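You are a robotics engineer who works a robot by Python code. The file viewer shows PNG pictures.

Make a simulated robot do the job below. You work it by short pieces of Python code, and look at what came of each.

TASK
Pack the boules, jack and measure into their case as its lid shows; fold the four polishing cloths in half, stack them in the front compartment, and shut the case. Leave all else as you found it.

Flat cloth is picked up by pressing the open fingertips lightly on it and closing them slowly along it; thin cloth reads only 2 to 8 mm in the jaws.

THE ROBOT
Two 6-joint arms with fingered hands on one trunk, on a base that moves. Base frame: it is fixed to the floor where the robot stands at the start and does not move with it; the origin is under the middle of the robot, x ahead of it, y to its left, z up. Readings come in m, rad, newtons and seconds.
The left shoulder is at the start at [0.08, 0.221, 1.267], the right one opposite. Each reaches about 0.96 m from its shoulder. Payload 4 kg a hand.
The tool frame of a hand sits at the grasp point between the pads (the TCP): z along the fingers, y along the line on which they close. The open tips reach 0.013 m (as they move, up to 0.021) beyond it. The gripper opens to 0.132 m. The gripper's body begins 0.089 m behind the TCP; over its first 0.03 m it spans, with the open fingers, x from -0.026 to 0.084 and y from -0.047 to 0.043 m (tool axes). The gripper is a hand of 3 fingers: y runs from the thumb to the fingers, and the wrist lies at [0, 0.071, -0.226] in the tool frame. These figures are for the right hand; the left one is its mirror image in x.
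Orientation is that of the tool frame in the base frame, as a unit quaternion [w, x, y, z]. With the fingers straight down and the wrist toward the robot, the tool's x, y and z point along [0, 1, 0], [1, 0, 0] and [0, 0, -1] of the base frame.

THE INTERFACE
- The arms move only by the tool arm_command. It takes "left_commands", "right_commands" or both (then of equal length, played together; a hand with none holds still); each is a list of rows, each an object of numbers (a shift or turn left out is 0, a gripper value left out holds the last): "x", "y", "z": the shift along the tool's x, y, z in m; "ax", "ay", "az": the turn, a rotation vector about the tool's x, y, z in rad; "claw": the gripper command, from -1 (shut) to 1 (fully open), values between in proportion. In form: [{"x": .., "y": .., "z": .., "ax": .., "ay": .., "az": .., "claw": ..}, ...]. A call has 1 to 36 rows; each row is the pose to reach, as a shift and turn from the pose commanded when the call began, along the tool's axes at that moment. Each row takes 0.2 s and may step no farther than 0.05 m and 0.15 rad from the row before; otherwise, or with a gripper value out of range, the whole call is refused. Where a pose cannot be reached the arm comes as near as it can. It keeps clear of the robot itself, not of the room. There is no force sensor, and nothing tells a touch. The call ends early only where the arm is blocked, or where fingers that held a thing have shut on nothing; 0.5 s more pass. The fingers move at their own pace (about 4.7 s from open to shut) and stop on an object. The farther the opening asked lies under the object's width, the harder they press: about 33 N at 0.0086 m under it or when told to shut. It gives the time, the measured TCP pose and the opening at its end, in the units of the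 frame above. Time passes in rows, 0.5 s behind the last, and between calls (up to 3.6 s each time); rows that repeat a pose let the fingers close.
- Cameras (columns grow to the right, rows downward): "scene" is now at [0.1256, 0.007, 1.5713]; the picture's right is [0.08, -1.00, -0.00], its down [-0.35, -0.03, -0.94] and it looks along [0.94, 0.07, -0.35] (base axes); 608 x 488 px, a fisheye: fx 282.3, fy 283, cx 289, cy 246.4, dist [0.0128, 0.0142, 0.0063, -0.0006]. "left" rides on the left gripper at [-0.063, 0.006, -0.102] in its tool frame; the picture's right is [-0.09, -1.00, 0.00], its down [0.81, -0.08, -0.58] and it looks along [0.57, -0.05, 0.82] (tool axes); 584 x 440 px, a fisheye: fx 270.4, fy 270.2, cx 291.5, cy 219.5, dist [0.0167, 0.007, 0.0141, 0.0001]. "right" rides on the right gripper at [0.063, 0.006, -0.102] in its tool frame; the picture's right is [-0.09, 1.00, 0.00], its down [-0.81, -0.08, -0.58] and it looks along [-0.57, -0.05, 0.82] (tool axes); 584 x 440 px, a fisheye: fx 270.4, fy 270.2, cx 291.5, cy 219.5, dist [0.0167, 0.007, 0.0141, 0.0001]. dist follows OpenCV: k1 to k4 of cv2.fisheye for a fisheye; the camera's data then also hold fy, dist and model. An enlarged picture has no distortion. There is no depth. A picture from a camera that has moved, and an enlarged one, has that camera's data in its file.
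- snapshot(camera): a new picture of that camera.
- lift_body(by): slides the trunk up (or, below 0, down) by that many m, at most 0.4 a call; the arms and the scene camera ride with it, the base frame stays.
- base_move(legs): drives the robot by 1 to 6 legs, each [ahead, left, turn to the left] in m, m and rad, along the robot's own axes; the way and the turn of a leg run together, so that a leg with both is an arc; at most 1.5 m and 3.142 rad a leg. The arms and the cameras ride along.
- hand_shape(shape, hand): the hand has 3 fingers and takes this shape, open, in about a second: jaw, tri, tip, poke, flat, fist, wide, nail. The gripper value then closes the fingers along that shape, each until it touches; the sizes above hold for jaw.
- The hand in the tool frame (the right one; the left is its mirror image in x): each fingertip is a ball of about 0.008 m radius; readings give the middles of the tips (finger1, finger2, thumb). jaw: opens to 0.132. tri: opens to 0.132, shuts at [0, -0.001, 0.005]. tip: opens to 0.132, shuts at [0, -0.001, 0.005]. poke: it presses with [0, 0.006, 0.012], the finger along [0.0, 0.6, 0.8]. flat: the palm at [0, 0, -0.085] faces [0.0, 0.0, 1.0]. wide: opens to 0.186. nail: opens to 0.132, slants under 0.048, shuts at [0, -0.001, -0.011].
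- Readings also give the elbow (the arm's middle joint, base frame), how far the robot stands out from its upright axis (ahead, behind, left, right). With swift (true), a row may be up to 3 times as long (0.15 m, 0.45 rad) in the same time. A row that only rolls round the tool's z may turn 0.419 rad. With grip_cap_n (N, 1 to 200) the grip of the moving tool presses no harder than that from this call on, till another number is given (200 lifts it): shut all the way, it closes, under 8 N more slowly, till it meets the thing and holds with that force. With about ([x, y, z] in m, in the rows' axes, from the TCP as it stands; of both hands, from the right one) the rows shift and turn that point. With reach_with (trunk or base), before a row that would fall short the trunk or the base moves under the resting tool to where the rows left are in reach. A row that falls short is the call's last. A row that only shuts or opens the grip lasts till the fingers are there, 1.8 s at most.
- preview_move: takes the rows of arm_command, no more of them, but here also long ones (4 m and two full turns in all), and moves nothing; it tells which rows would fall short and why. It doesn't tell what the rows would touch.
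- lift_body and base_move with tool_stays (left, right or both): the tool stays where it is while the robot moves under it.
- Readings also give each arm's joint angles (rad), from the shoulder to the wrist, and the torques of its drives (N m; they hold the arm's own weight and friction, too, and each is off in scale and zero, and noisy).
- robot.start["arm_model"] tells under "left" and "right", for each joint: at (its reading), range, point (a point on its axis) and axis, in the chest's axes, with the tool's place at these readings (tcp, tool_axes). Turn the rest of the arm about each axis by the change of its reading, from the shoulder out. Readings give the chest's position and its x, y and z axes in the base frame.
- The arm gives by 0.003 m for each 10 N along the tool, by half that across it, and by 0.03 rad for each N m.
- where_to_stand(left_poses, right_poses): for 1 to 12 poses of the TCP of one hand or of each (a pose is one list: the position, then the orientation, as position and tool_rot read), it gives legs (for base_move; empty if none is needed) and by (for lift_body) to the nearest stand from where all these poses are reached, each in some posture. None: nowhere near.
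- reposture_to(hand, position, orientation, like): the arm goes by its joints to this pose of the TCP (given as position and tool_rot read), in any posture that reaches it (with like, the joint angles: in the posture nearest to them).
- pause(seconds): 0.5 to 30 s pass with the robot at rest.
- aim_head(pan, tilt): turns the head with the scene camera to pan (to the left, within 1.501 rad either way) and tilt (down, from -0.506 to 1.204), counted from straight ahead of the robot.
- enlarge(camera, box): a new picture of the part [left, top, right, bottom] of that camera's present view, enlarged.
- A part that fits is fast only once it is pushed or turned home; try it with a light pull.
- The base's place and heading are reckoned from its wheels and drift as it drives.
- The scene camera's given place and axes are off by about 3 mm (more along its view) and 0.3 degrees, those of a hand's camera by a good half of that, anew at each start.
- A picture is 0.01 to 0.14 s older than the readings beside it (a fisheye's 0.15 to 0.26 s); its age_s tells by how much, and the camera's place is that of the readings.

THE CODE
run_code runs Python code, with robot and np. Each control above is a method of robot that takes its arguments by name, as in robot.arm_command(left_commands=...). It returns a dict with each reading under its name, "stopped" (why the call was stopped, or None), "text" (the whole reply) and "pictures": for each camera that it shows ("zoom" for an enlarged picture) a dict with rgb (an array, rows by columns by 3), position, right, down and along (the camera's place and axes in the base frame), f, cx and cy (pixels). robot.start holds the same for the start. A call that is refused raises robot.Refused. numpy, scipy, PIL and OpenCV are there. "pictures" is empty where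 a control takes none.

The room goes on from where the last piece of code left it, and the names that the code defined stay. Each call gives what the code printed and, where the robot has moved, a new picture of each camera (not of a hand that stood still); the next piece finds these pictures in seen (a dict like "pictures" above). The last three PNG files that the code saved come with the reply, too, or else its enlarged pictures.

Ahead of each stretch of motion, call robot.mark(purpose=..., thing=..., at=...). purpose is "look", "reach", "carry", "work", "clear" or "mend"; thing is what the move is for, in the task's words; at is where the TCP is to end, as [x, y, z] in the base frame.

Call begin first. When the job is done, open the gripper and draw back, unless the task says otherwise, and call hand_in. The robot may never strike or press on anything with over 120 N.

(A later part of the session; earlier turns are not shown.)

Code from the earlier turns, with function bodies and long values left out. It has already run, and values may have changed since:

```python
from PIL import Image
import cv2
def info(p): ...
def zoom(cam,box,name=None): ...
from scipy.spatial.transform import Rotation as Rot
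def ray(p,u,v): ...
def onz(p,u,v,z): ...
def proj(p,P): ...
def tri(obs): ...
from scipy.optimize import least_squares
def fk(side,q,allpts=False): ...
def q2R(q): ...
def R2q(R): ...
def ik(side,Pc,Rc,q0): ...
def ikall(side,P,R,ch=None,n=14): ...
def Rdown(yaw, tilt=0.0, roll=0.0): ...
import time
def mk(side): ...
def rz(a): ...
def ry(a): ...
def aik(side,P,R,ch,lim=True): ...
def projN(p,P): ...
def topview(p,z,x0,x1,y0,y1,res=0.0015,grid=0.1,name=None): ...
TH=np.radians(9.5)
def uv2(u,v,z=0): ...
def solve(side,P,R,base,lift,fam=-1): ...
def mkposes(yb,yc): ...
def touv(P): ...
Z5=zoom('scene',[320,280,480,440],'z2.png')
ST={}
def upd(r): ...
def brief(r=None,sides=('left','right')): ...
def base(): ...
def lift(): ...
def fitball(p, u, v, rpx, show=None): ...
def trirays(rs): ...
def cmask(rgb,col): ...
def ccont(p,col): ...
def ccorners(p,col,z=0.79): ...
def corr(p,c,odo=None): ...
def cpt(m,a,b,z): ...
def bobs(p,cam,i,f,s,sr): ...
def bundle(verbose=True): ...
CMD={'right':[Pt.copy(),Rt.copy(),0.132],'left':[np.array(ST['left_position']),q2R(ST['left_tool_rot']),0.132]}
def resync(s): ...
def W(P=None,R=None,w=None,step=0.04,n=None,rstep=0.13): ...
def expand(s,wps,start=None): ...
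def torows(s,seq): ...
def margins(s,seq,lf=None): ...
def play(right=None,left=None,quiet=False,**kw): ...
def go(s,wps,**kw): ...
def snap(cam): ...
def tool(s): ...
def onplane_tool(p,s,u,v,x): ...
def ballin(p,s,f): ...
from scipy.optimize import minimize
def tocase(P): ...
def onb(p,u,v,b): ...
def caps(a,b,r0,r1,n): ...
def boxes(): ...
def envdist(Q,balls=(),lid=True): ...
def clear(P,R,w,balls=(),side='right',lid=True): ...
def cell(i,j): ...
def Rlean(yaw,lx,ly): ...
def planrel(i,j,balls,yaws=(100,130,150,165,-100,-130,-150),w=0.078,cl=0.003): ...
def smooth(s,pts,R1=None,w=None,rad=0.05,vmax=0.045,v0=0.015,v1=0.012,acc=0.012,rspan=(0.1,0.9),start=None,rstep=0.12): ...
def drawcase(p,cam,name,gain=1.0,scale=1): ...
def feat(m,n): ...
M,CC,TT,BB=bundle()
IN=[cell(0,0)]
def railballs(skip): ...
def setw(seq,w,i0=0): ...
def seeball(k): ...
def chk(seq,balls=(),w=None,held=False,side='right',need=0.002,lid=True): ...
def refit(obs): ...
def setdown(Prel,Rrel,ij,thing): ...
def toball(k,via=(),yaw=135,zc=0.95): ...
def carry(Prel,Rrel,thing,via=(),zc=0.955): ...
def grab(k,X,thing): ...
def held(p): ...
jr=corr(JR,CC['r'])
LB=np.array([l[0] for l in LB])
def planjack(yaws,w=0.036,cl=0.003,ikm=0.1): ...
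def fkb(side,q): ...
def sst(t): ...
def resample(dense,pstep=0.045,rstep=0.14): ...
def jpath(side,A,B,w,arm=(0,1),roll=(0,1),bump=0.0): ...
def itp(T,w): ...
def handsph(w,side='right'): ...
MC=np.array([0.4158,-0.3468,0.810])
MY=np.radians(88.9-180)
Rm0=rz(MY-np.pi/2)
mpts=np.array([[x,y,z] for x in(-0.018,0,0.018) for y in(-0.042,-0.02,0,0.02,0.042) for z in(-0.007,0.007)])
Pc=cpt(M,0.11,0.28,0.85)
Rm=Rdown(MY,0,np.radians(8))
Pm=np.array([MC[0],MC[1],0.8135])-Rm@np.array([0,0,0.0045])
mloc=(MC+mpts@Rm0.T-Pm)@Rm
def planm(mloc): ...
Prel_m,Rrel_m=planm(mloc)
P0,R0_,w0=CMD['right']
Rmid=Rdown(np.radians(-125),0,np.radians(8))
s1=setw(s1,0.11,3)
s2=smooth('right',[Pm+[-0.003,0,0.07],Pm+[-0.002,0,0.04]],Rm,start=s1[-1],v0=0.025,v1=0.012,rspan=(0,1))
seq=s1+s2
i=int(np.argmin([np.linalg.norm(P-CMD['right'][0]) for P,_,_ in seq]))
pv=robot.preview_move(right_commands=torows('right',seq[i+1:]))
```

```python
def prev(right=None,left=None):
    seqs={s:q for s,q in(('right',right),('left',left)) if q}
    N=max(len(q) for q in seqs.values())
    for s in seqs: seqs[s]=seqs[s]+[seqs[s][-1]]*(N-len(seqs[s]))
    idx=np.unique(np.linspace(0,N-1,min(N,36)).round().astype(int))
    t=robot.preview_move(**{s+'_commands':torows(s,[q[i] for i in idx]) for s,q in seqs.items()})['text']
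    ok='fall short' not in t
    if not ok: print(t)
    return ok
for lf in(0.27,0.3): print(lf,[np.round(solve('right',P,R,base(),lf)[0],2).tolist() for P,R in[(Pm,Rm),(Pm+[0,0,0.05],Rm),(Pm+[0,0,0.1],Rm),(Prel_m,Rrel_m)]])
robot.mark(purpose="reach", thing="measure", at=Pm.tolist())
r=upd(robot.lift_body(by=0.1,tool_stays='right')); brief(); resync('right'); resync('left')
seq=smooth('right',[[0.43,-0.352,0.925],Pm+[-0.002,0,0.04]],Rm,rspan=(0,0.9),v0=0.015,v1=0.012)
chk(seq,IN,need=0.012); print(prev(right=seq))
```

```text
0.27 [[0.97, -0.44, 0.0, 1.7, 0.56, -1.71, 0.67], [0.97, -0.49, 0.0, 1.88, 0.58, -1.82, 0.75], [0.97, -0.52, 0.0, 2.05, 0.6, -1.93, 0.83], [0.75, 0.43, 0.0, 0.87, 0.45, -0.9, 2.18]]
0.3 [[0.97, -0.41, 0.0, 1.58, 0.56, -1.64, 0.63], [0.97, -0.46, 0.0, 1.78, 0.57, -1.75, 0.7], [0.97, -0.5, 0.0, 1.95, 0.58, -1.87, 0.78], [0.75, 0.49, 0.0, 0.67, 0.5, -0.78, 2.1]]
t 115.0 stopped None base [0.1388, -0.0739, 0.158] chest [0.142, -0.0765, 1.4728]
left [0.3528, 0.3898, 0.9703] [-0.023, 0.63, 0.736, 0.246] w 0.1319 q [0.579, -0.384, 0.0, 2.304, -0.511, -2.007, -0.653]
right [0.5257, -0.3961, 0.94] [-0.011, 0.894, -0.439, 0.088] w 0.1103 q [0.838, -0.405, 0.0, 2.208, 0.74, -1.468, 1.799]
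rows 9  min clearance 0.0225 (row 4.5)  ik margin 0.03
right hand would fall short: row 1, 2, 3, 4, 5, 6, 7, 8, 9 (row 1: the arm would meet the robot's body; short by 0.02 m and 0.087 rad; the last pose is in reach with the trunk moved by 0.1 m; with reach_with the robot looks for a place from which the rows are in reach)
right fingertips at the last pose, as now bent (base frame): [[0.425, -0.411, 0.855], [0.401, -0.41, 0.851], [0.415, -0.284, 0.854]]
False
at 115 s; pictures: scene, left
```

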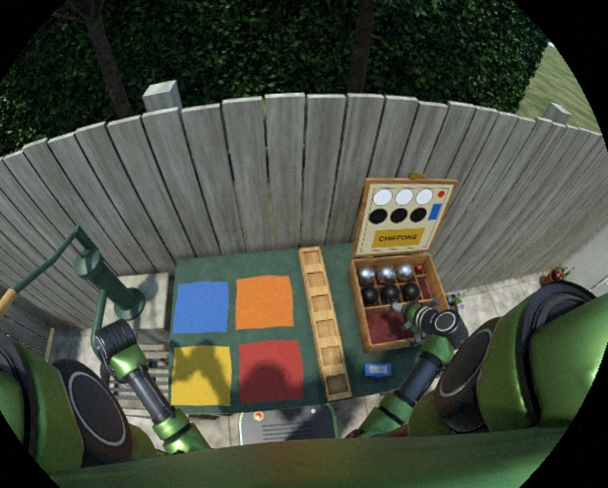

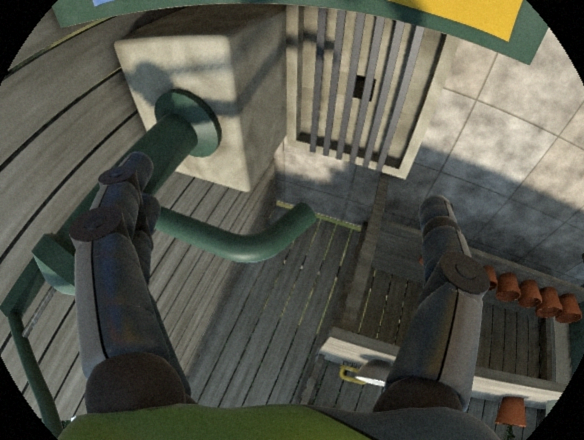

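```python
S14=snap('scene'); D4=zoom('scene',[160,260,320,420],'z1.png'); d4=corr(D4,CC['s'])
CL={c:{k:np.array(v[1]) for k,v in ccorners(d4,c,0.801).items()} for c in('red','orange','yellow','blue')}
for c in CL: print(c,CL[c],np.mean(list(CL[c].values()),0))
print('compartment',touv(cpt(M,0.2375,0.153,0)),'case yaw in uv',np.degrees(M['th']-TH))
def elbow(side,q):
    r=0.377*np.sin(q[1]+0.103); z=-0.377*np.cos(q[1]+0.103); a=q[0]*(1 if side=='left' else -1)
    return np.array([0.078+r*np.cos(a),(0.221 if side=='left' else -0.221)+r*np.sin(a),z])
def coldist(side,q):
    e=elbow(side,q); return np.hypot(max(e[0]+0.05,0),max(abs(e[1])-0.09,0))
def score(side,P,R,b,lf):
    q,m=solve(side,P,R,b,lf)
    if q is None: return -1
    return min(m,(coldist(side,q)-0.075)*5,q[3]-0.45)
def best(side,P,b,lf,yaws,rolls=(0,)):
    sg=1 if side=='left' else -1
    return max((score(side,P,Rdown(TH+np.radians(sg*y),0,np.radians(-sg*r)),b,lf)*1.0-0*y,y,r) for y in yaws for r in rolls)
def stand(u,v,h=0): p=uv2(u,v); return (p[0],p[1],TH+np.radians(h))
def task(c,b,lf):
    out=[]
    if c=='case':
        for s,bb in(('left',0.07),('right',0.225)):
            for a,z in((0.2,0.825),(0.29,0.93),(0.33,0.97)): out.append(best(s,cpt(M,a,bb,z),b,lf,(90,105,120,135),(0,15)))
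    elif c=='measure':
        out=[(score('right',Pm+[0,0,z],Rm,b,lf),0,0) for z in(0,0.05)]+[(score('right',Prel_m,Rrel_m,b,lf),0,0)]
    else:
        cc=np.mean(list(CL[c].values()),0)
        for s,dv in(('left',0.075),('right',-0.075)):
            out.append(best(s,uv2(cc[0],cc[1]+dv,0.812),b,lf,(90,105,120,135,150))); out.append(best(s,uv2(cc[0],cc[1]+dv,0.92),b,lf,(90,105,120,135,150),(0,15)))
    return out
t0=time.time(); RES={}
for u in(0.0,0.04,0.08,0.12):
  for v in(-0.1,-0.16,-0.22):
    for lf in(0.1,0.16,0.22):
        b=stand(u,v); RES[(u,v,lf)]={c:round(float(min(o[0] for o in task(c,b,lf))),2) for c in('measure','case','red','orange','yellow','blue')}
        print((u,v,lf),RES[(u,v,lf)])
print(time.time()-t0)
```

```text
red {'FL': array([0.5009, 0.0284]), 'FR': array([ 0.4963, -0.1657]), 'NR': array([ 0.2999, -0.1613]), 'NL': array([0.3048, 0.0343])} [ 0.4005 -0.0661]
orange {'FL': array([0.7504, 0.0291]), 'FR': array([ 0.7448, -0.1653]), 'NR': array([ 0.55  , -0.1596]), 'NL': array([0.5545, 0.0345])} [ 0.6499 -0.0653]
yellow {'FL': array([0.498 , 0.2577]), 'FR': array([0.4939, 0.0645]), 'NR': array([0.2989, 0.0703]), 'NL': array([0.3036, 0.2653])} [0.3986 0.1644]
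blue {'FL': array([0.7499, 0.2617]), 'FR': array([0.7464, 0.0663]), 'NR': array([0.5488, 0.0697]), 'NL': array([0.5532, 0.2676])} [0.6496 0.1663]
compartment [ 0.4882 -0.5433  0.    ] case yaw in uv -1.4279621321208424
(0.0, -0.1, 0.1) {'measure': -0.02, 'case': -0.14, 'red': 0.27, 'orange': 0.64, 'yellow': 0.28, 'blue': 0.04}
(0.0, -0.1, 0.16) {'measure': 0.12, 'case': -1.0, 'red': 0.4, 'orange': 0.57, 'yellow': 0.39, 'blue': -1.0}
(0.0, -0.1, 0.22) {'measure': -1.0, 'case': -1.0, 'red': 0.46, 'orange': 0.29, 'yellow': 0.42, 'blue': -1.0}
(0.0, -0.16, 0.1) {'measure': 0.13, 'case': 0.08, 'red': 0.26, 'orange': 0.62, 'yellow': 0.27, 'blue': -1.0}
(0.0, -0.16, 0.16) {'measure': 0.14, 'case': 0.12, 'red': 0.39, 'orange': 0.46, 'yellow': 0.35, 'blue': -1.0}
(0.0, -0.16, 0.22) {'measure': 0.14, 'case': -1.0, 'red': 0.41, 'orange': 0.13, 'yellow': 0.47, 'blue': -1.0}
(0.0, -0.22, 0.1) {'measure': 0.21, 'case': 0.14, 'red': 0.24, 'orange': 0.5, 'yellow': 0.36, 'blue': -1.0}
(0.0, -0.22, 0.16) {'measure': 0.2, 'case': 0.3, 'red': 0.33, 'orange': 0.29, 'yellow': 0.44, 'blue': -1.0}
(0.0, -0.22, 0.22) {'measure': 0.21, 'case': 0.13, 'red': 0.34, 'orange': -1.0, 'yellow': 0.1, 'blue': -1.0}
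(0.04, -0.1, 0.1) {'measure': -0.06, 'case': -0.03, 'red': 0.21, 'orange': 0.6, 'yellow': 0.21, 'blue': 0.35}
(0.04, -0.1, 0.16) {'measure': 0.05, 'case': -1.0, 'red': 0.34, 'orange': 0.7, 'yellow': 0.24, 'blue': -0.01}
(0.04, -0.1, 0.22) {'measure': 0.05, 'case': -1.0, 'red': 0.42, 'orange': 0.52, 'yellow': 0.25, 'blue': -1.0}
(0.04, -0.16, 0.1) {'measure': -0.01, 'case': 0.02, 'red': 0.16, 'orange': 0.6, 'yellow': 0.22, 'blue': -0.14}
(0.04, -0.16, 0.16) {'measure': -0.01, 'case': 0.16, 'red': 0.29, 'orange': 0.63, 'yellow': 0.31, 'blue': -1.0}
(0.04, -0.16, 0.22) {'measure': -0.01, 'case': -1.0, 'red': 0.36, 'orange': 0.4, 'yellow': 0.35, 'blue': -1.0}
(0.04, -0.22, 0.1) {'measure': 0.15, 'case': 0.1, 'red': 0.16, 'orange': 0.6, 'yellow': 0.29, 'blue': -1.0}
(0.04, -0.22, 0.16) {'measure': 0.15, 'case': 0.23, 'red': 0.23, 'orange': 0.49, 'yellow': 0.34, 'blue': -1.0}
(0.04, -0.22, 0.22) {'measure': 0.15, 'case': 0.2, 'red': 0.31, 'orange': 0.2, 'yellow': 0.3, 'blue': -1.0}
(0.08, -0.1, 0.1) {'measure': -0.12, 'case': -0.09, 'red': 0.12, 'orange': 0.57, 'yellow': 0.13, 'blue': 0.52}
(0.08, -0.1, 0.16) {'measure': -0.11, 'case': 0.03, 'red': 0.27, 'orange': 0.68, 'yellow': 0.14, 'blue': 0.31}
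(0.08, -0.1, 0.22) {'measure': -0.1, 'case': -1.0, 'red': 0.4, 'orange': 0.66, 'yellow': 0.16, 'blue': -1.0}
(0.08, -0.16, 0.1) {'measure': -0.17, 'case': -0.05, 'red': 0.11, 'orange': 0.59, 'yellow': 0.16, 'blue': 0.3}
(0.08, -0.16, 0.16) {'measure': -0.17, 'case': 0.09, 'red': 0.24, 'orange': 0.67, 'yellow': 0.25, 'blue': -1.0}
(0.08, -0.16, 0.22) {'measure': -0.16, 'case': 0.18, 'red': 0.34, 'orange': 0.56, 'yellow': 0.22, 'blue': -1.0}
(0.08, -0.22, 0.1) {'measure': 0.07, 'case': 0.04, 'red': 0.1, 'orange': 0.57, 'yellow': 0.23, 'blue': -1.0}
(0.08, -0.22, 0.16) {'measure': 0.07, 'case': 0.1, 'red': 0.15, 'orange': 0.63, 'yellow': 0.22, 'blue': -1.0}
(0.08, -0.22, 0.22) {'measure': 0.08, 'case': 0.12, 'red': 0.21, 'orange': 0.42, 'yellow': 0.31, 'blue': -1.0}
(0.12, -0.1, 0.1) {'measure': -0.19, 'case': -0.16, 'red': 0.07, 'orange': 0.51, 'yellow': 0.0, 'blue': 0.52}
(0.12, -0.1, 0.16) {'measure': -0.18, 'case': -0.04, 'red': 0.22, 'orange': 0.64, 'yellow': -0.01, 'blue': 0.48}
(0.12, -0.1, 0.22) {'measure': -0.17, 'case': -1.0, 'red': 0.38, 'orange': 0.67, 'yellow': 0.04, 'blue': 0.2}
(0.12, -0.16, 0.1) {'measure': -0.38, 'case': -0.12, 'red': 0.03, 'orange': 0.49, 'yellow': 0.07, 'blue': 0.47}
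(0.12, -0.16, 0.16) {'measure': -0.37, 'case': 0.02, 'red': 0.18, 'orange': 0.61, 'yellow': 0.16, 'blue': 0.23}
(0.12, -0.16, 0.22) {'measure': -0.35, 'case': 0.15, 'red': 0.29, 'orange': 0.67, 'yellow': 0.16, 'blue': -1.0}
(0.12, -0.22, 0.1) {'measure': -0.06, 'case': -0.04, 'red': 0.01, 'orange': 0.47, 'yellow': 0.18, 'blue': 0.14}
(0.12, -0.22, 0.16) {'measure': -0.06, 'case': 0.02, 'red': 0.05, 'orange': 0.6, 'yellow': 0.15, 'blue': -1.0}
(0.12, -0.22, 0.22) {'measure': -0.04, 'case': 0.05, 'red': 0.08, 'orange': 0.61, 'yellow': 0.24, 'blue': -1.0}
2.017599105834961
at 115 s; pictures: z1.png
```

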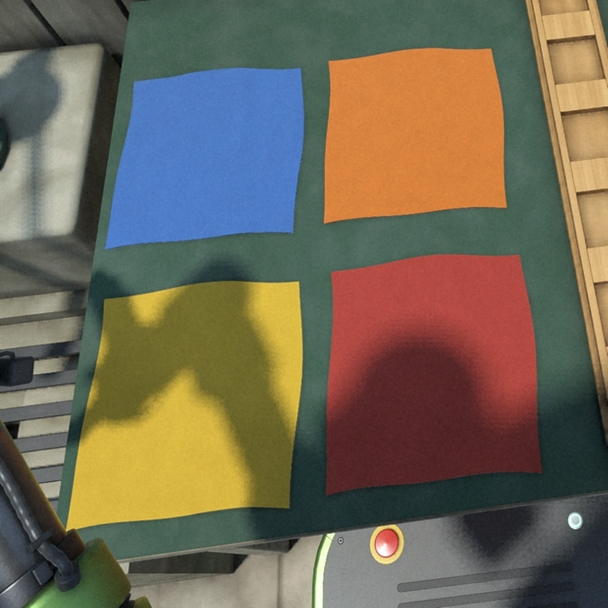

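```python
print('chair feet',touv(onz(jr,575,320,0)),touv(onz(jr,402,255,0)),touv(onz(Z5,162,300,0)),'now',touv([*base()[:2],0]))
out=[]
for u in(0.02,0.04,0.06):
  for v in(-0.17,-0.19,-0.205):
    for h in(-8,0,8):
      for lf in(0.13,0.16,0.19):
        b=stand(u,v,h); d={c:round(float(min(o[0] for o in task(c,b,lf))),2) for c in('measure','case','red','orange','yellow','blue')}
        out.append((min(v_ for k,v_ in d.items() if k!='blue'),(u,v,h,lf),d))
out.sort(key=lambda a:-a[0]); print(*out[:14],sep='\n')
```

```text
chair feet [ 0.1701 -0.5097  0.    ] [ 0.2631 -0.8589  0.    ] [ 0.1687 -0.5133  0.    ] now [ 0.1247 -0.0958  0.    ]
(0.23, (0.02, -0.17, -8, 0.16), {'measure': 0.23, 'case': 0.25, 'red': 0.23, 'orange': 0.34, 'yellow': 0.26, 'blue': -1.0})
(0.2, (0.02, -0.19, -8, 0.16), {'measure': 0.26, 'case': 0.28, 'red': 0.2, 'orange': 0.27, 'yellow': 0.28, 'blue': -1.0})
(0.19, (0.02, -0.205, -8, 0.16), {'measure': 0.28, 'case': 0.3, 'red': 0.19, 'orange': 0.21, 'yellow': 0.3, 'blue': -1.0})
(0.19, (0.04, -0.19, -8, 0.19), {'measure': 0.22, 'case': 0.33, 'red': 0.19, 'orange': 0.24, 'yellow': 0.28, 'blue': -1.0})
(0.18, (0.02, -0.17, -8, 0.13), {'measure': 0.23, 'case': 0.18, 'red': 0.21, 'orange': 0.41, 'yellow': 0.24, 'blue': -1.0})
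(0.18, (0.02, -0.19, -8, 0.13), {'measure': 0.26, 'case': 0.21, 'red': 0.18, 'orange': 0.38, 'yellow': 0.29, 'blue': -1.0})
(0.18, (0.02, -0.205, -8, 0.13), {'measure': 0.28, 'case': 0.23, 'red': 0.18, 'orange': 0.36, 'yellow': 0.34, 'blue': -1.0})
(0.18, (0.04, -0.17, -8, 0.19), {'measure': 0.18, 'case': 0.3, 'red': 0.2, 'orange': 0.31, 'yellow': 0.3, 'blue': -1.0})
(0.18, (0.04, -0.205, -8, 0.19), {'measure': 0.26, 'case': 0.33, 'red': 0.19, 'orange': 0.18, 'yellow': 0.29, 'blue': -1.0})
(0.17, (0.04, -0.17, -8, 0.16), {'measure': 0.18, 'case': 0.23, 'red': 0.17, 'orange': 0.42, 'yellow': 0.23, 'blue': -1.0})
(0.16, (0.04, -0.19, -8, 0.16), {'measure': 0.22, 'case': 0.26, 'red': 0.16, 'orange': 0.39, 'yellow': 0.25, 'blue': -1.0})
(0.16, (0.04, -0.205, -8, 0.16), {'measure': 0.26, 'case': 0.28, 'red': 0.16, 'orange': 0.36, 'yellow': 0.25, 'blue': -1.0})
(0.15, (0.04, -0.17, -8, 0.13), {'measure': 0.18, 'case': 0.16, 'red': 0.15, 'orange': 0.54, 'yellow': 0.21, 'blue': -1.0})
(0.14, (0.06, -0.17, -8, 0.19), {'measure': 0.14, 'case': 0.27, 'red': 0.14, 'orange': 0.43, 'yellow': 0.27, 'blue': -1.0})
at 115 s; pictures: none, as the robot has not moved
```

```python
R14=snap('right')
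robot.mark(purpose="reach", thing="measure", at=Pm.tolist())
r=upd(robot.base_move(legs=[[-0.0886,-0.0859,-0.132]],tool_stays='right')); brief()
print({k:v for k,v in r.items() if k not in ST or 'reach' in k and k in r['text']})
if np.hypot(base()[0]-0.0585,base()[1]+0.1676)<0.03:
    r=upd(robot.lift_body(by=-0.036,tool_stays='right')); brief()
resync('right'); resync('left')
R15=snap('right'); drawcase(R15,'r','z3.png',1.5,2); drawcase(zoom('scene',[320,220,460,360]),'s','z2.png')
```

```text
t 118.3 stopped None base [0.0619, -0.1697, 0.024] chest [0.062, -0.1689, 1.4728]
left [0.3305, 0.2663, 0.9703] [-0.008, 0.676, 0.694, 0.247] w 0.1319 q [0.579, -0.384, 0.0, 2.304, -0.511, -2.007, -0.653]
right [0.5265, -0.394, 0.9401] [-0.008, 0.894, -0.438, 0.09] w 0.1103 q [0.15, -0.237, 0.0, 2.084, 0.473, -1.187, 2.272]
{'text': 't: 118.3\nleft_position: [0.3305, 0.2663, 0.9703]\nleft_tool_rot: [-0.008, 0.676, 0.694, 0.247]\nleft_grip_width: 0.1319\nleft_shape: jaw\nleft_fingertips: [[-0.0122, 0.074, 0.0046], [0.0124, 0.0739, 0.0047], [0.0001, -0.0751, 0.0048]]\nleft_joint angles: [0.579, -0.384, 0.0, 2.304, -0.511, -2.007, -0.653]\nleft_joint torques: [0.13, 1.68, 0.25, 6.92, -0.35, 0.03, 0.1]\nleft_elbow: [0.048, -0.006, 1.111]\nright_position: [0.5265, -0.394, 0.9401]\nright_tool_rot: [-0.008, 0.894, -0.438, 0.09]\nright_grip_width: 0.1103\nright_shape: jaw\nright_fingertips: [[0.0123, 0.0627, 0.0056], [-0.0118, 0.0634, 0.0053], [0.0, -0.0633, 0.0039]]\nright_joint angles: [0.15, -0.237, 0.0, 2.084, 0.473, -1.187, 2.272]\nright_joint torques: [2.47, 5.07, 1.65, 8.39, 0.7, 0.21, 0.1]\nright_elbow: [0.095, -0.381, 1.1]\ntrunk travel left (down, up): [-0.725, 0.115]\nrobot x, y, heading: [0.0619, -0.1697, 0.024]\nstands out: [0.53, 0.29, 0.45, 0.32]\nchest position: [0.062, -0.1689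, 1.4728]\nchest axes: [[0.9996, 0.0266, -0.0011], [-0.0266, 0.9996, -0.0002], [0.0011, 0.0002, 1.0]]\nhead pan, tilt: [-0.101, 0.949]', 'pictures': {}}
t 119.5 stopped None base [0.062, -0.1697, 0.024] chest [0.0618, -0.169, 1.4366]
left [0.33, 0.2665, 0.935] [-0.007, 0.676, 0.694, 0.247] w 0.1319 q [0.581, -0.384, 0.0, 2.307, -0.513, -2.007, -0.656]
right [0.5264, -0.3938, 0.9402] [-0.008, 0.894, -0.438, 0.09] w 0.1103 q [0.15, -0.216, 0.0, 2.173, 0.456, -1.285, 2.325]
at 120 s; pictures: scene, left, z3.png, z2.png
```

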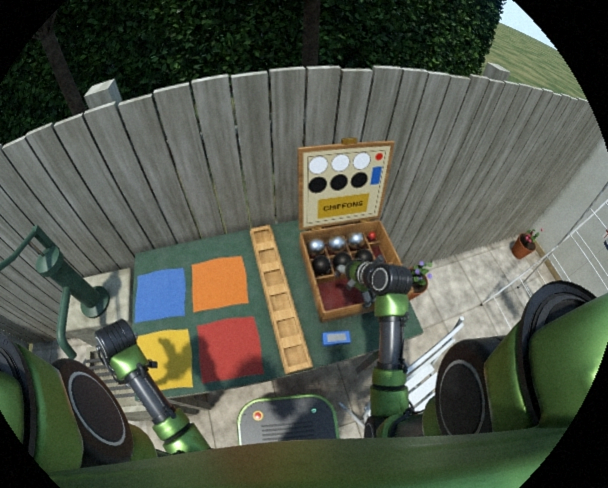

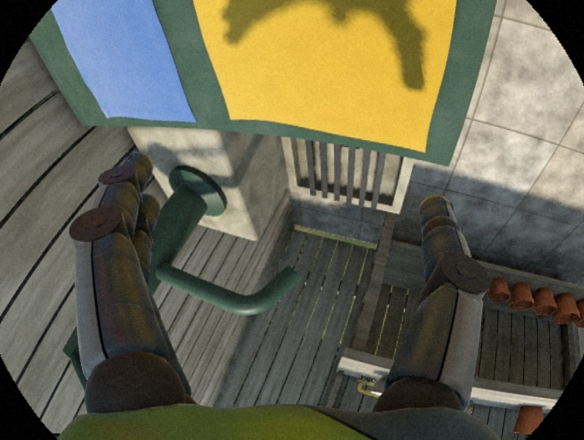

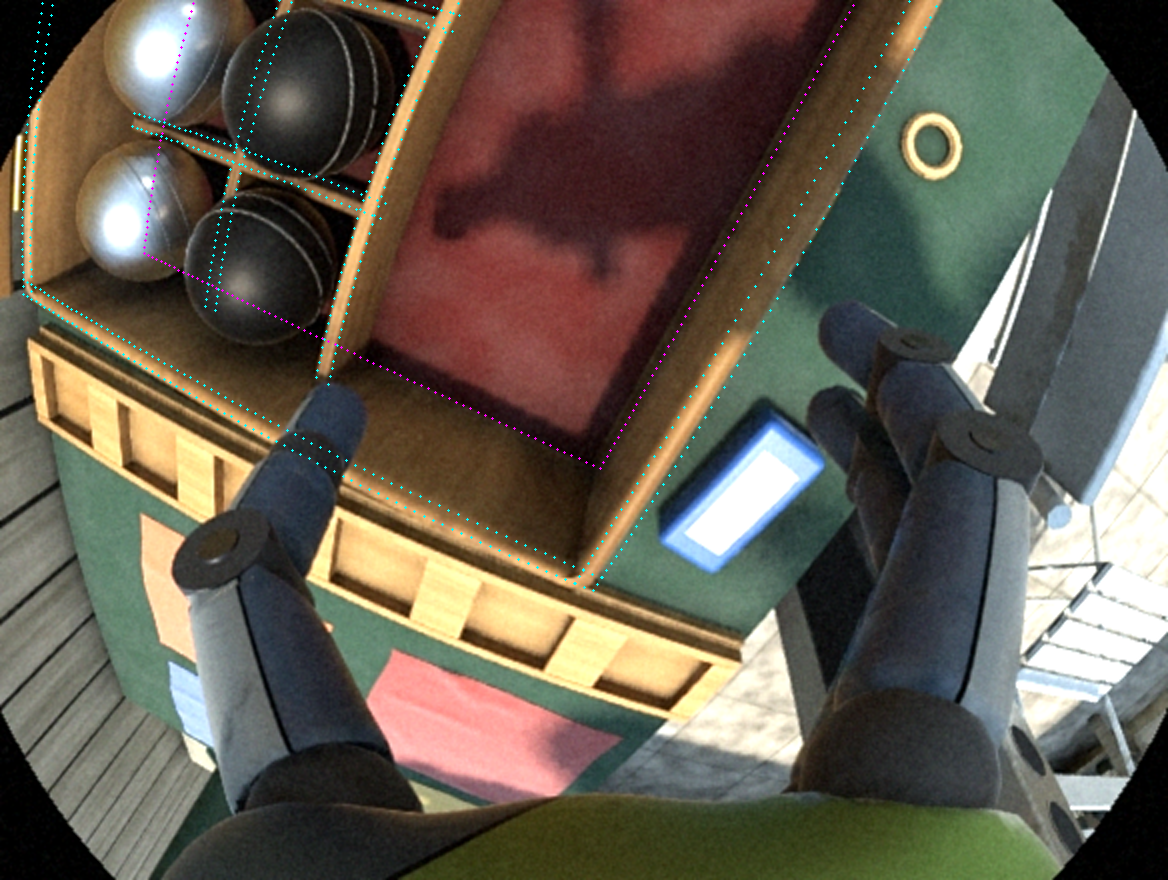

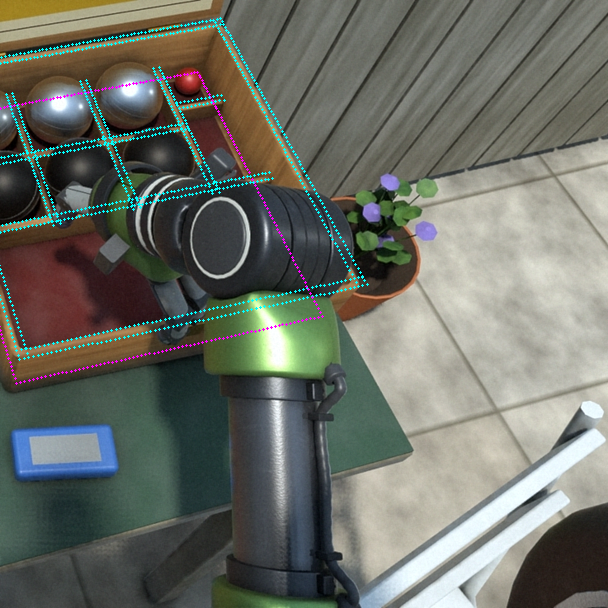

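```python
def overlay(p,cam,pts,name,gain=1.3,scale=2):
    I=cv2.resize(np.clip(p['rgb']*float(gain),0,255).astype(np.uint8),None,fx=scale,fy=scale,interpolation=cv2.INTER_CUBIC)
    for X in pts: u,v=(proj(corr(p,CC[cam]),X)+0.5)*scale-0.5; cv2.circle(I,(int(round(u)),int(round(v))),2,(255,0,255),-1)
    Image.fromarray(I).save(name)
seq=smooth('right',[[0.425,-0.35,0.93],Pm+[-0.002,0,0.035]],Rm,rspan=(0,0.85),v0=0.015,v1=0.012)
chk(seq,IN,need=0.012); assert prev(right=seq)
r=play(right=seq); R13=snap('right'); overlay(R13,'r',LB,'z1.png',1.0)
```

```text
rows 10  min clearance 0.0287 (row 5.5)  ik margin 0.31
right t 122.7 pos [0.4132, -0.3475, 0.8528] err mm [ 0.  -0.7 -0.2] ang [ 0.003  0.    -0.001] w 0.1103 q [0.157, -0.393, 0.0, 2.075, 0.714, -1.621, 1.468] chest z 1.4367
at 123 s; pictures: scene, right, z1.png
```

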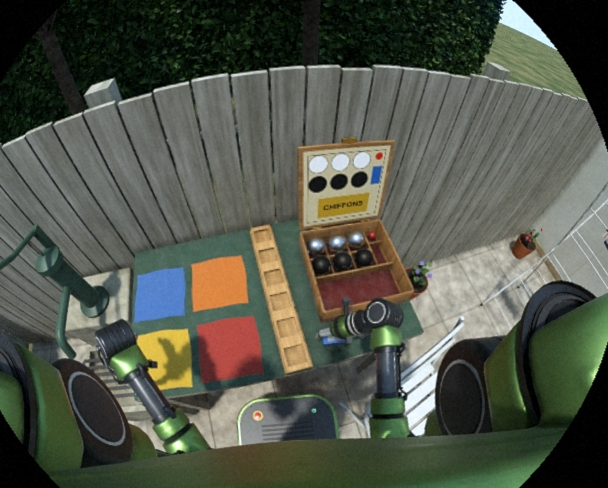

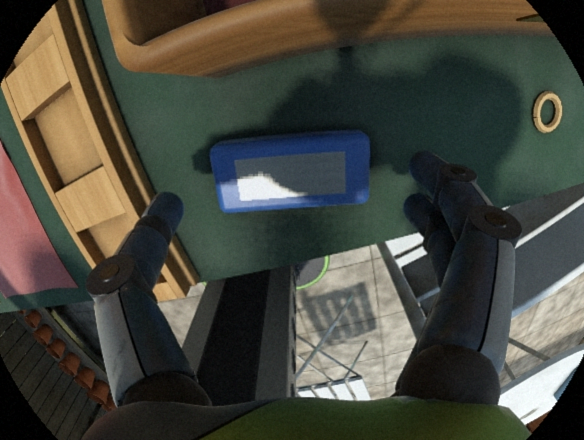

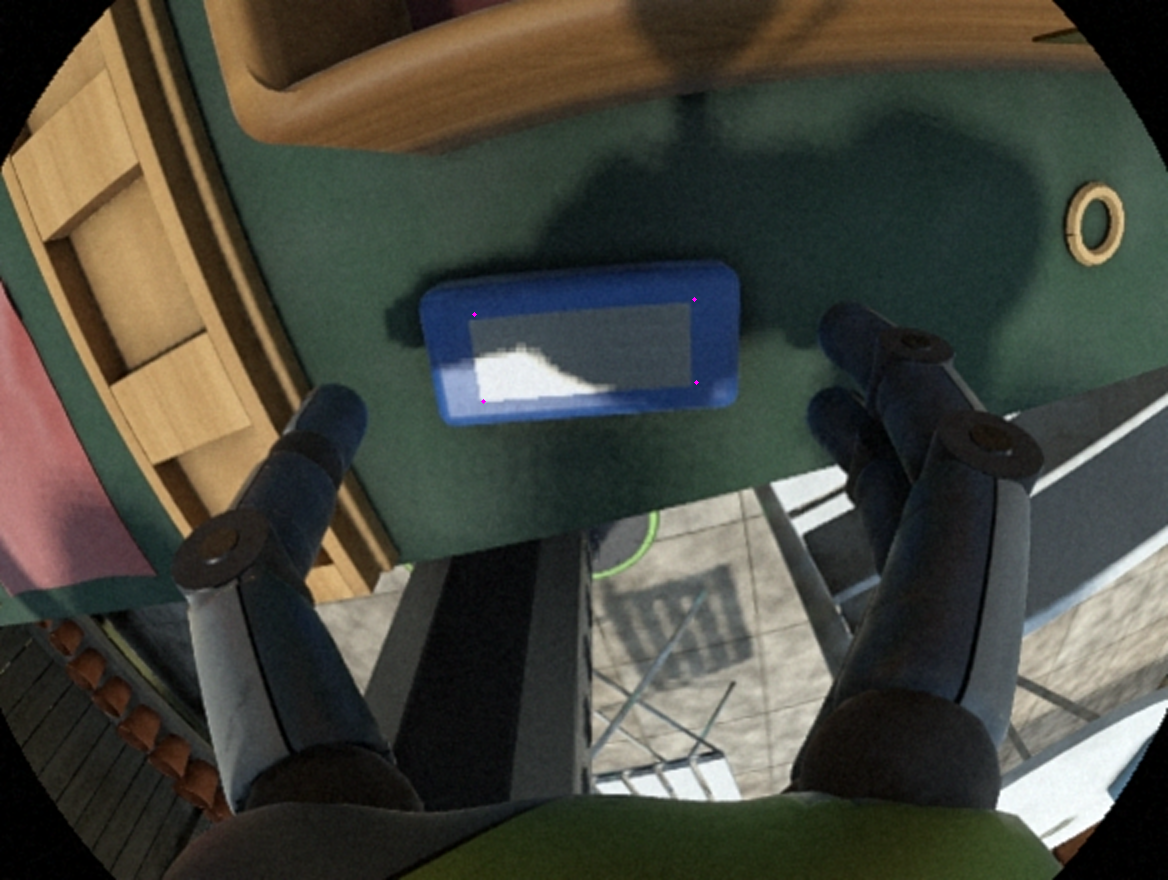

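```python
Pm2=Pm+[-0.0006,0.0012,0]
seq=smooth('right',[Pm2],w=0.105,vmax=0.016,v0=0.01,v1=0.005,acc=0.004); chk(seq,IN,need=0.008)
r=play(right=seq+[(Pm2,Rm,0.0)],grip_cap_n=14); print(r['right_fingertips']); R16=snap('right')
assert 0.082<r['right_grip_width']<0.093
Pab=Prel_m+[-0.003,0,0.07]
seq=smooth('right',[Pm2+[-0.008,0,0.115],[0.56,-0.47,0.94],Pab+[-0.008,0.003,0.02],Pab],Rrel_m,rspan=(0.2,0.9),rad=0.04)
chk(seq,IN,w=0.088,need=0.01); print('measure clearance',min(envdist(tocase(P+mloc@R.T),IN).min()-0.003 for P,R,_ in seq)); assert prev(right=seq)
robot.mark(purpose="carry", thing="measure", at=Prel_m.tolist())
r=play(right=seq); R6=snap('right'); drawcase(R6,'r','z3.png',1.5,2); Image.fromarray(R16['rgb']).save('z1.png')
```

```text
rows 4  min clearance 0.0276 (row 3.0)  ik margin 0.42
right t 125.3 pos [0.4152, -0.3463, 0.8172] err mm [ 0.6 -0.7 -0.8] ang [ 0.003  0.    -0.001] w 0.0835 q [0.152, -0.382, 0.0, 1.965, 0.712, -1.541, 1.407] chest z 1.4367
[[0.0119, 0.0524, 0.0052], [-0.0126, 0.0532, 0.0056], [0.0, -0.0492, 0.0041]]
rows 17  min clearance 0.0273 (row 16.0)  ik margin 0.21
measure clearance 0.012342475862830108
right t 129.9 pos [0.714, -0.5648, 0.9209] err mm [ 0.4 -1.3 -1. ] ang [ 0.005 -0.002  0.   ] w 0.0834 q [0.349, 0.496, 0.0, 1.274, 0.236, -1.258, 2.646] chest z 1.4367
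at 130 s; pictures: scene, right, z3.png, z1.png
```

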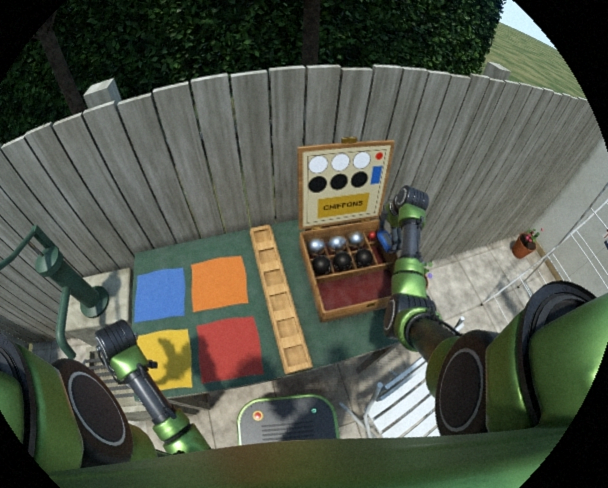

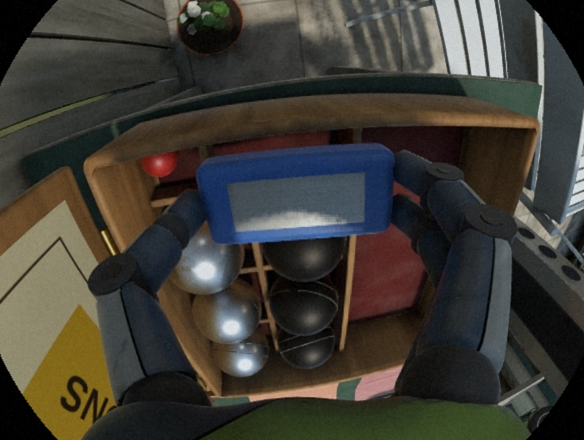

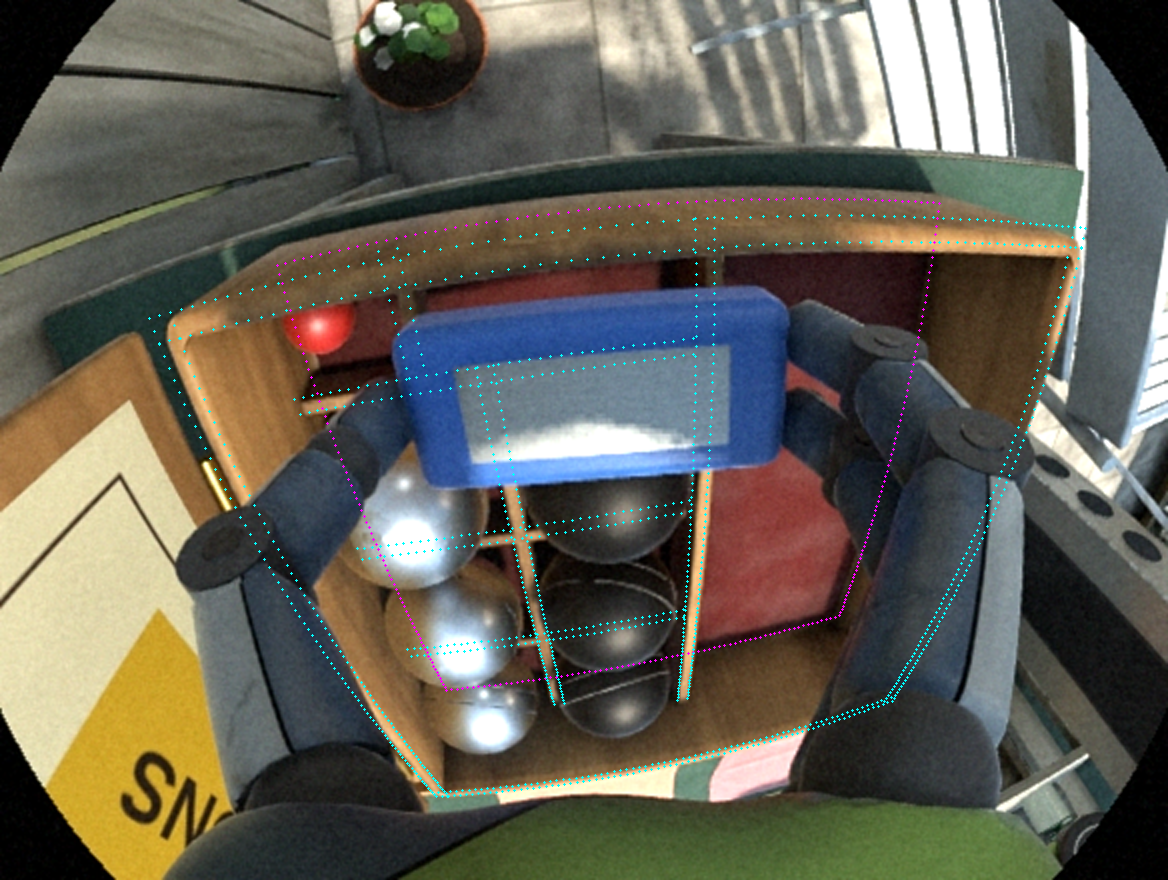

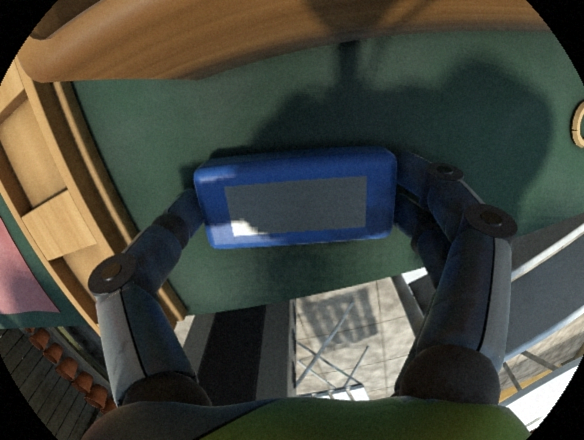

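```python
N1=zoom('right',[70,100,240,270]); drawcase(N1,'r','z1.png',1.6)
N2=zoom('right',[310,90,560,290]); drawcase(N2,'r','z2.png',1.6)
N3=zoom('right',[190,130,410,255],'z3.png')
```

```text
at 130 s; pictures: z1.png, z2.png, z3.png
```

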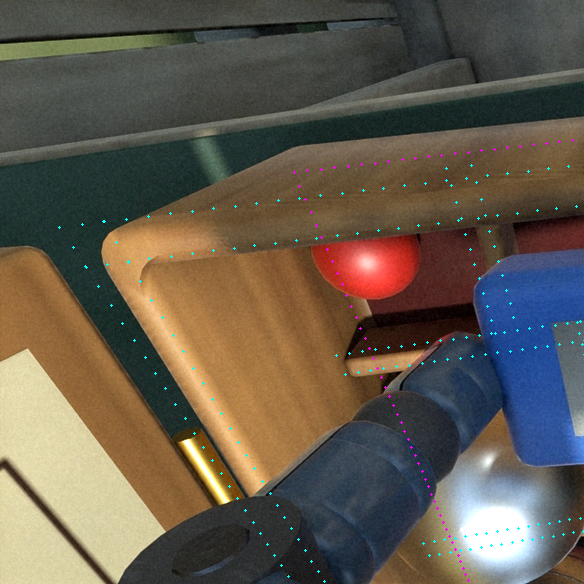

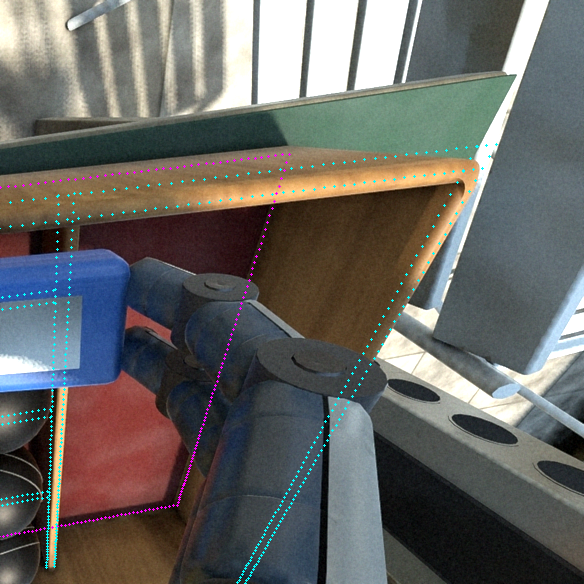

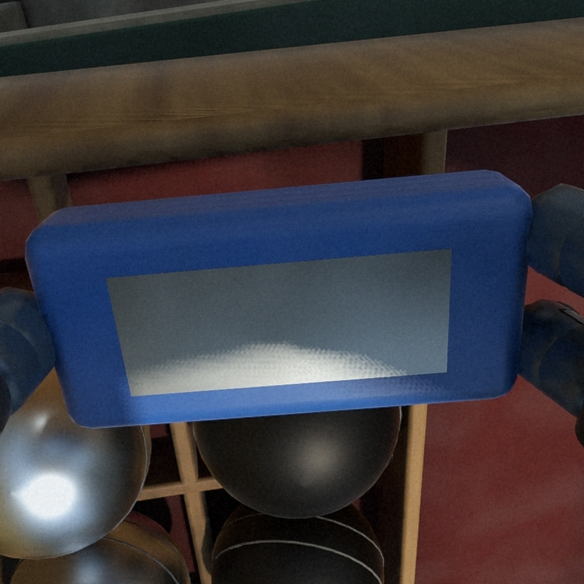

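```python
n1,n2,n3=[corr(p,CC['r']) for p in(N1,N2,N3)]
p_,t_=M['p'],M['t']
LINES=[(n1,347,367,M['zd'],0,0.0),(n1,347,367,M['zd'],1,3*p_-t_/2),(n1,495,245,M['zd'],0,M['aj']),(n3,52,195,M['zd'],0,M['aj']),(n3,195,486,M['zd'],0,p_-t_/2),(n3,195,486,M['zd'],1,2*p_-t_/2),
(n3,415,500,M['zm'],0,M['am']),(n3,434,150,M['zm'],0,M['am']),(n2,52,568,M['zm'],0,M['am']),(n2,52,568,M['zm'],1,0.0),
(n1,300,245,M['zr']-0.002,1,M['W']),(n1,560,217,M['zr']-0.002,1,M['W']),(n3,300,141,M['zr']-0.002,1,M['W']),(n2,300,203,M['zr']-0.002,1,M['W']),(n1,215,400,M['zr']-0.002,0,0.0),(n2,420,268,M['zr']-0.002,0,M['D'])]
def resid(x):
    old=dict(M); M.update(X0=x[0],Y0=x[1],th=x[2]); r=[(tocase(onz(p,u,v,z+x[3]))[k]-val)*1000 for p,u,v,z,k,val in LINES]+[x[3]*600]; M.update(old); return np.array(r)
x0=[M['X0'],M['Y0'],M['th'],0]; print(resid(x0).round(1)); s=least_squares(resid,x0,x_scale=0.001,loss='soft_l1'); print(s.x,s.fun.round(1))
M.update(X0=s.x[0],Y0=s.x[1],th=s.x[2])
# measure pose from its label
lab=np.array([[0.0122,-0.0302,0.01],[0.0122,0.0302,0.01],[-0.0122,0.0302,0.01],[-0.0122,-0.0302,0.01]]); px=np.array([(106,279),(451,249),(447,372),(131,396)])
P,R=tool('right'); Rg=R@Rm.T@Rm0; Cg=P+R@mloc.mean(0)
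lab=lab*[np.sign((Rm0.T@np.array([1,0,0]))[0]),1,1]
def F(x):
    Rx=Rg@Rot.from_rotvec(x[3:]).as_matrix(); return np.r_[np.concatenate([proj(n3,Cg+x[:3]+Rx@l)-q for l,q in zip(lab,px)]),x[3:]/0.05]
s=least_squares(F,np.zeros(6),x_scale=0.001); print('shift in tool',R.T@s.x[:3],'rot',np.degrees(s.x[3:]),s.fun.round(1))
Rx=Rg@Rot.from_rotvec(s.x[3:]).as_matrix(); mloc2=(Cg+s.x[:3]+mpts@Rx.T-P)@R
Prel2,Rrel2=planm(mloc2); print(Prel2,Prel_m, tocase(Prel2+mloc2@Rrel2.T).min(0),tocase(Prel2+mloc2@Rrel2.T).max(0))
```

```text
[ 1.6 -1.3  4.1  5.5  2.9 -3.6  3.7  3.8  1.7 -3.1 -1.6 -2.5 -1.7 -5.2 -1.   8.5  0. ]
[ 0.7838 -0.2701  0.1297  0.002 ] [-1.1  0.2  0.4  1.8  0.2 -0.3  0.2 -1.1 -0.   3.1 -0.2 -0.5  0.7 -1.4 -3.6  1.4  1.2]
shift in tool [-0.0011  0.0018  0.0028] rot [0.0919 1.5441 0.0482] [-0.5 -0.5  0.4 -0.4 -0.8  0.4  1.   0.5  0.   0.5  0. ]
[-0.02 -0.    2.46] [5.4 7.9] -1.7735939583304883e-08
[ 0.7146 -0.5628  0.8517] [ 0.7166 -0.5635  0.8519] [0.0672 0.2616 0.8272] [0.1524 0.299  0.8552]
at 130 s; pictures: none, as the robot has not moved
```

```python
seq=smooth('right',[Prel2+[0,0,0.045],Prel2],Rrel2,vmax=0.018,v0=0.01,v1=0.004,acc=0.004,rspan=(0,0.4)); chk(seq,IN,w=0.085,need=0.001)
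print(min(envdist(tocase(P+mloc2@R.T),IN).min()-0.003 for P,R,_ in seq))
r=play(right=seq); R17=snap('right'); drawcase(R17,'r','z3.png',1.7,2)
```

```text
rows 6  min clearance 0.0028 (row 5.0)  ik margin 0.36
0.004080861420451871
right t 131.5 pos [0.7153, -0.5636, 0.8549] err mm [ 0.7 -0.8  3.2] ang [-0.001 -0.003  0.   ] w 0.0832 q [0.34, 0.501, 0.0, 1.072, 0.234, -1.058, 2.611] chest z 1.4369
at 132 s; pictures: scene, right, z3.png
```

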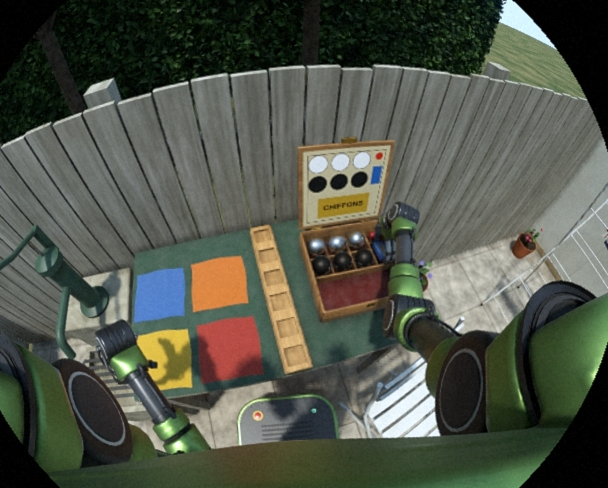

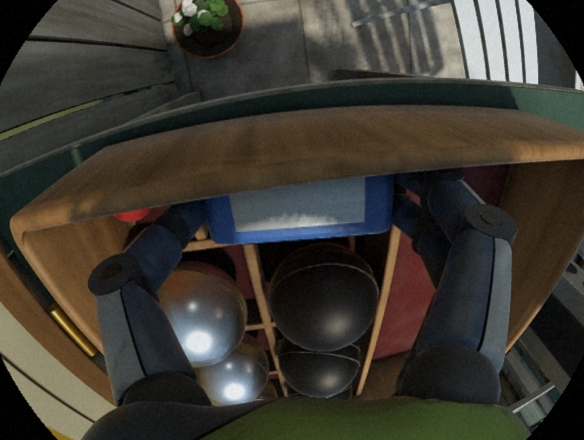

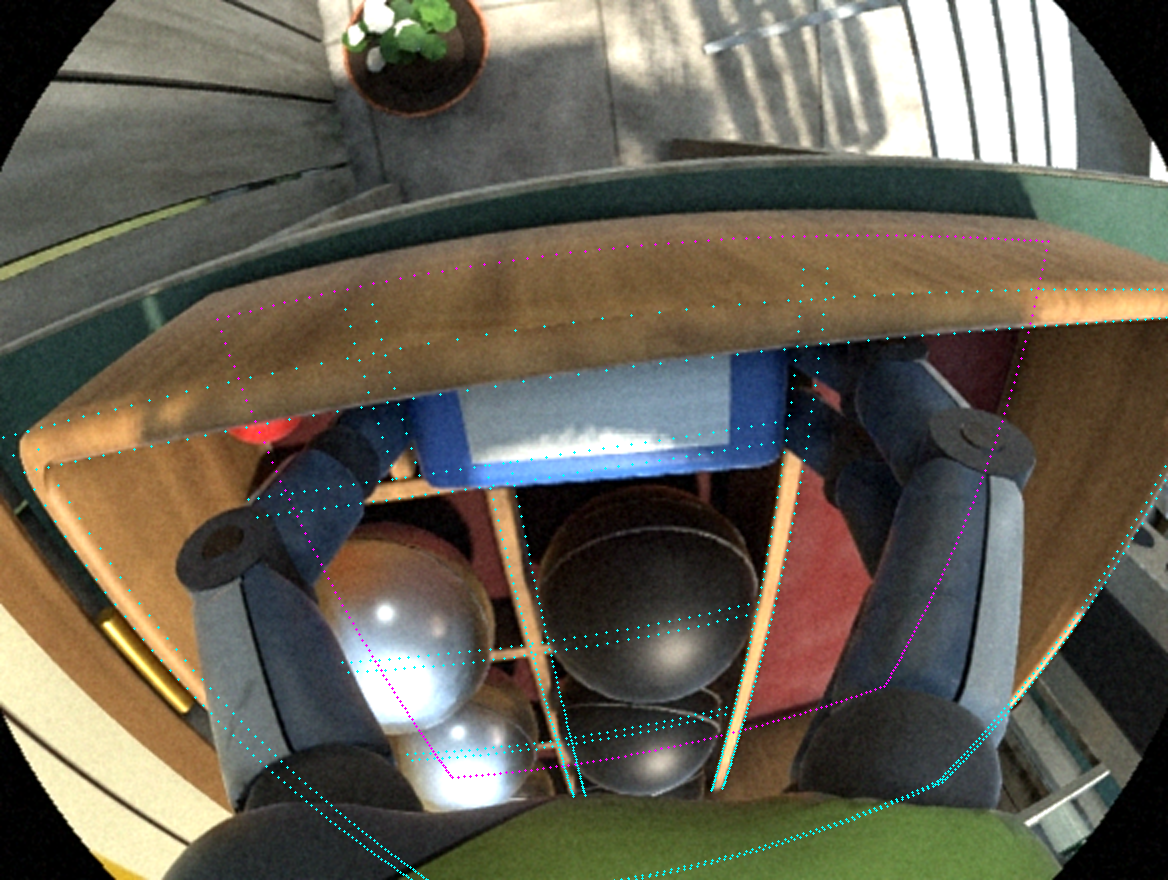

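```python
robot.mark(purpose="clear", thing="measure", at=Prel2.tolist())
r=go('right',[W(w=0.097,n=1)])
Image.fromarray(np.clip(snap('right')['rgb']*1.6,0,255).astype(np.uint8)).save('z1.png')
L3=snap('left'); Y1=zoom('left',[180,0,470,170],'z2.png'); Y2=zoom('left',[210,90,330,150],'z3.png')
```

```text
right t 133.2 pos [0.7156, -0.5638, 0.8531] err mm [ 1.  -1.   1.4] ang [ 0.003 -0.002  0.   ] w 0.1015 q [0.34, 0.497, 0.0, 1.072, 0.236, -1.049, 2.609] chest z 1.4367
at 133 s; pictures: scene, right, z1.png, z2.png, z3.png
```

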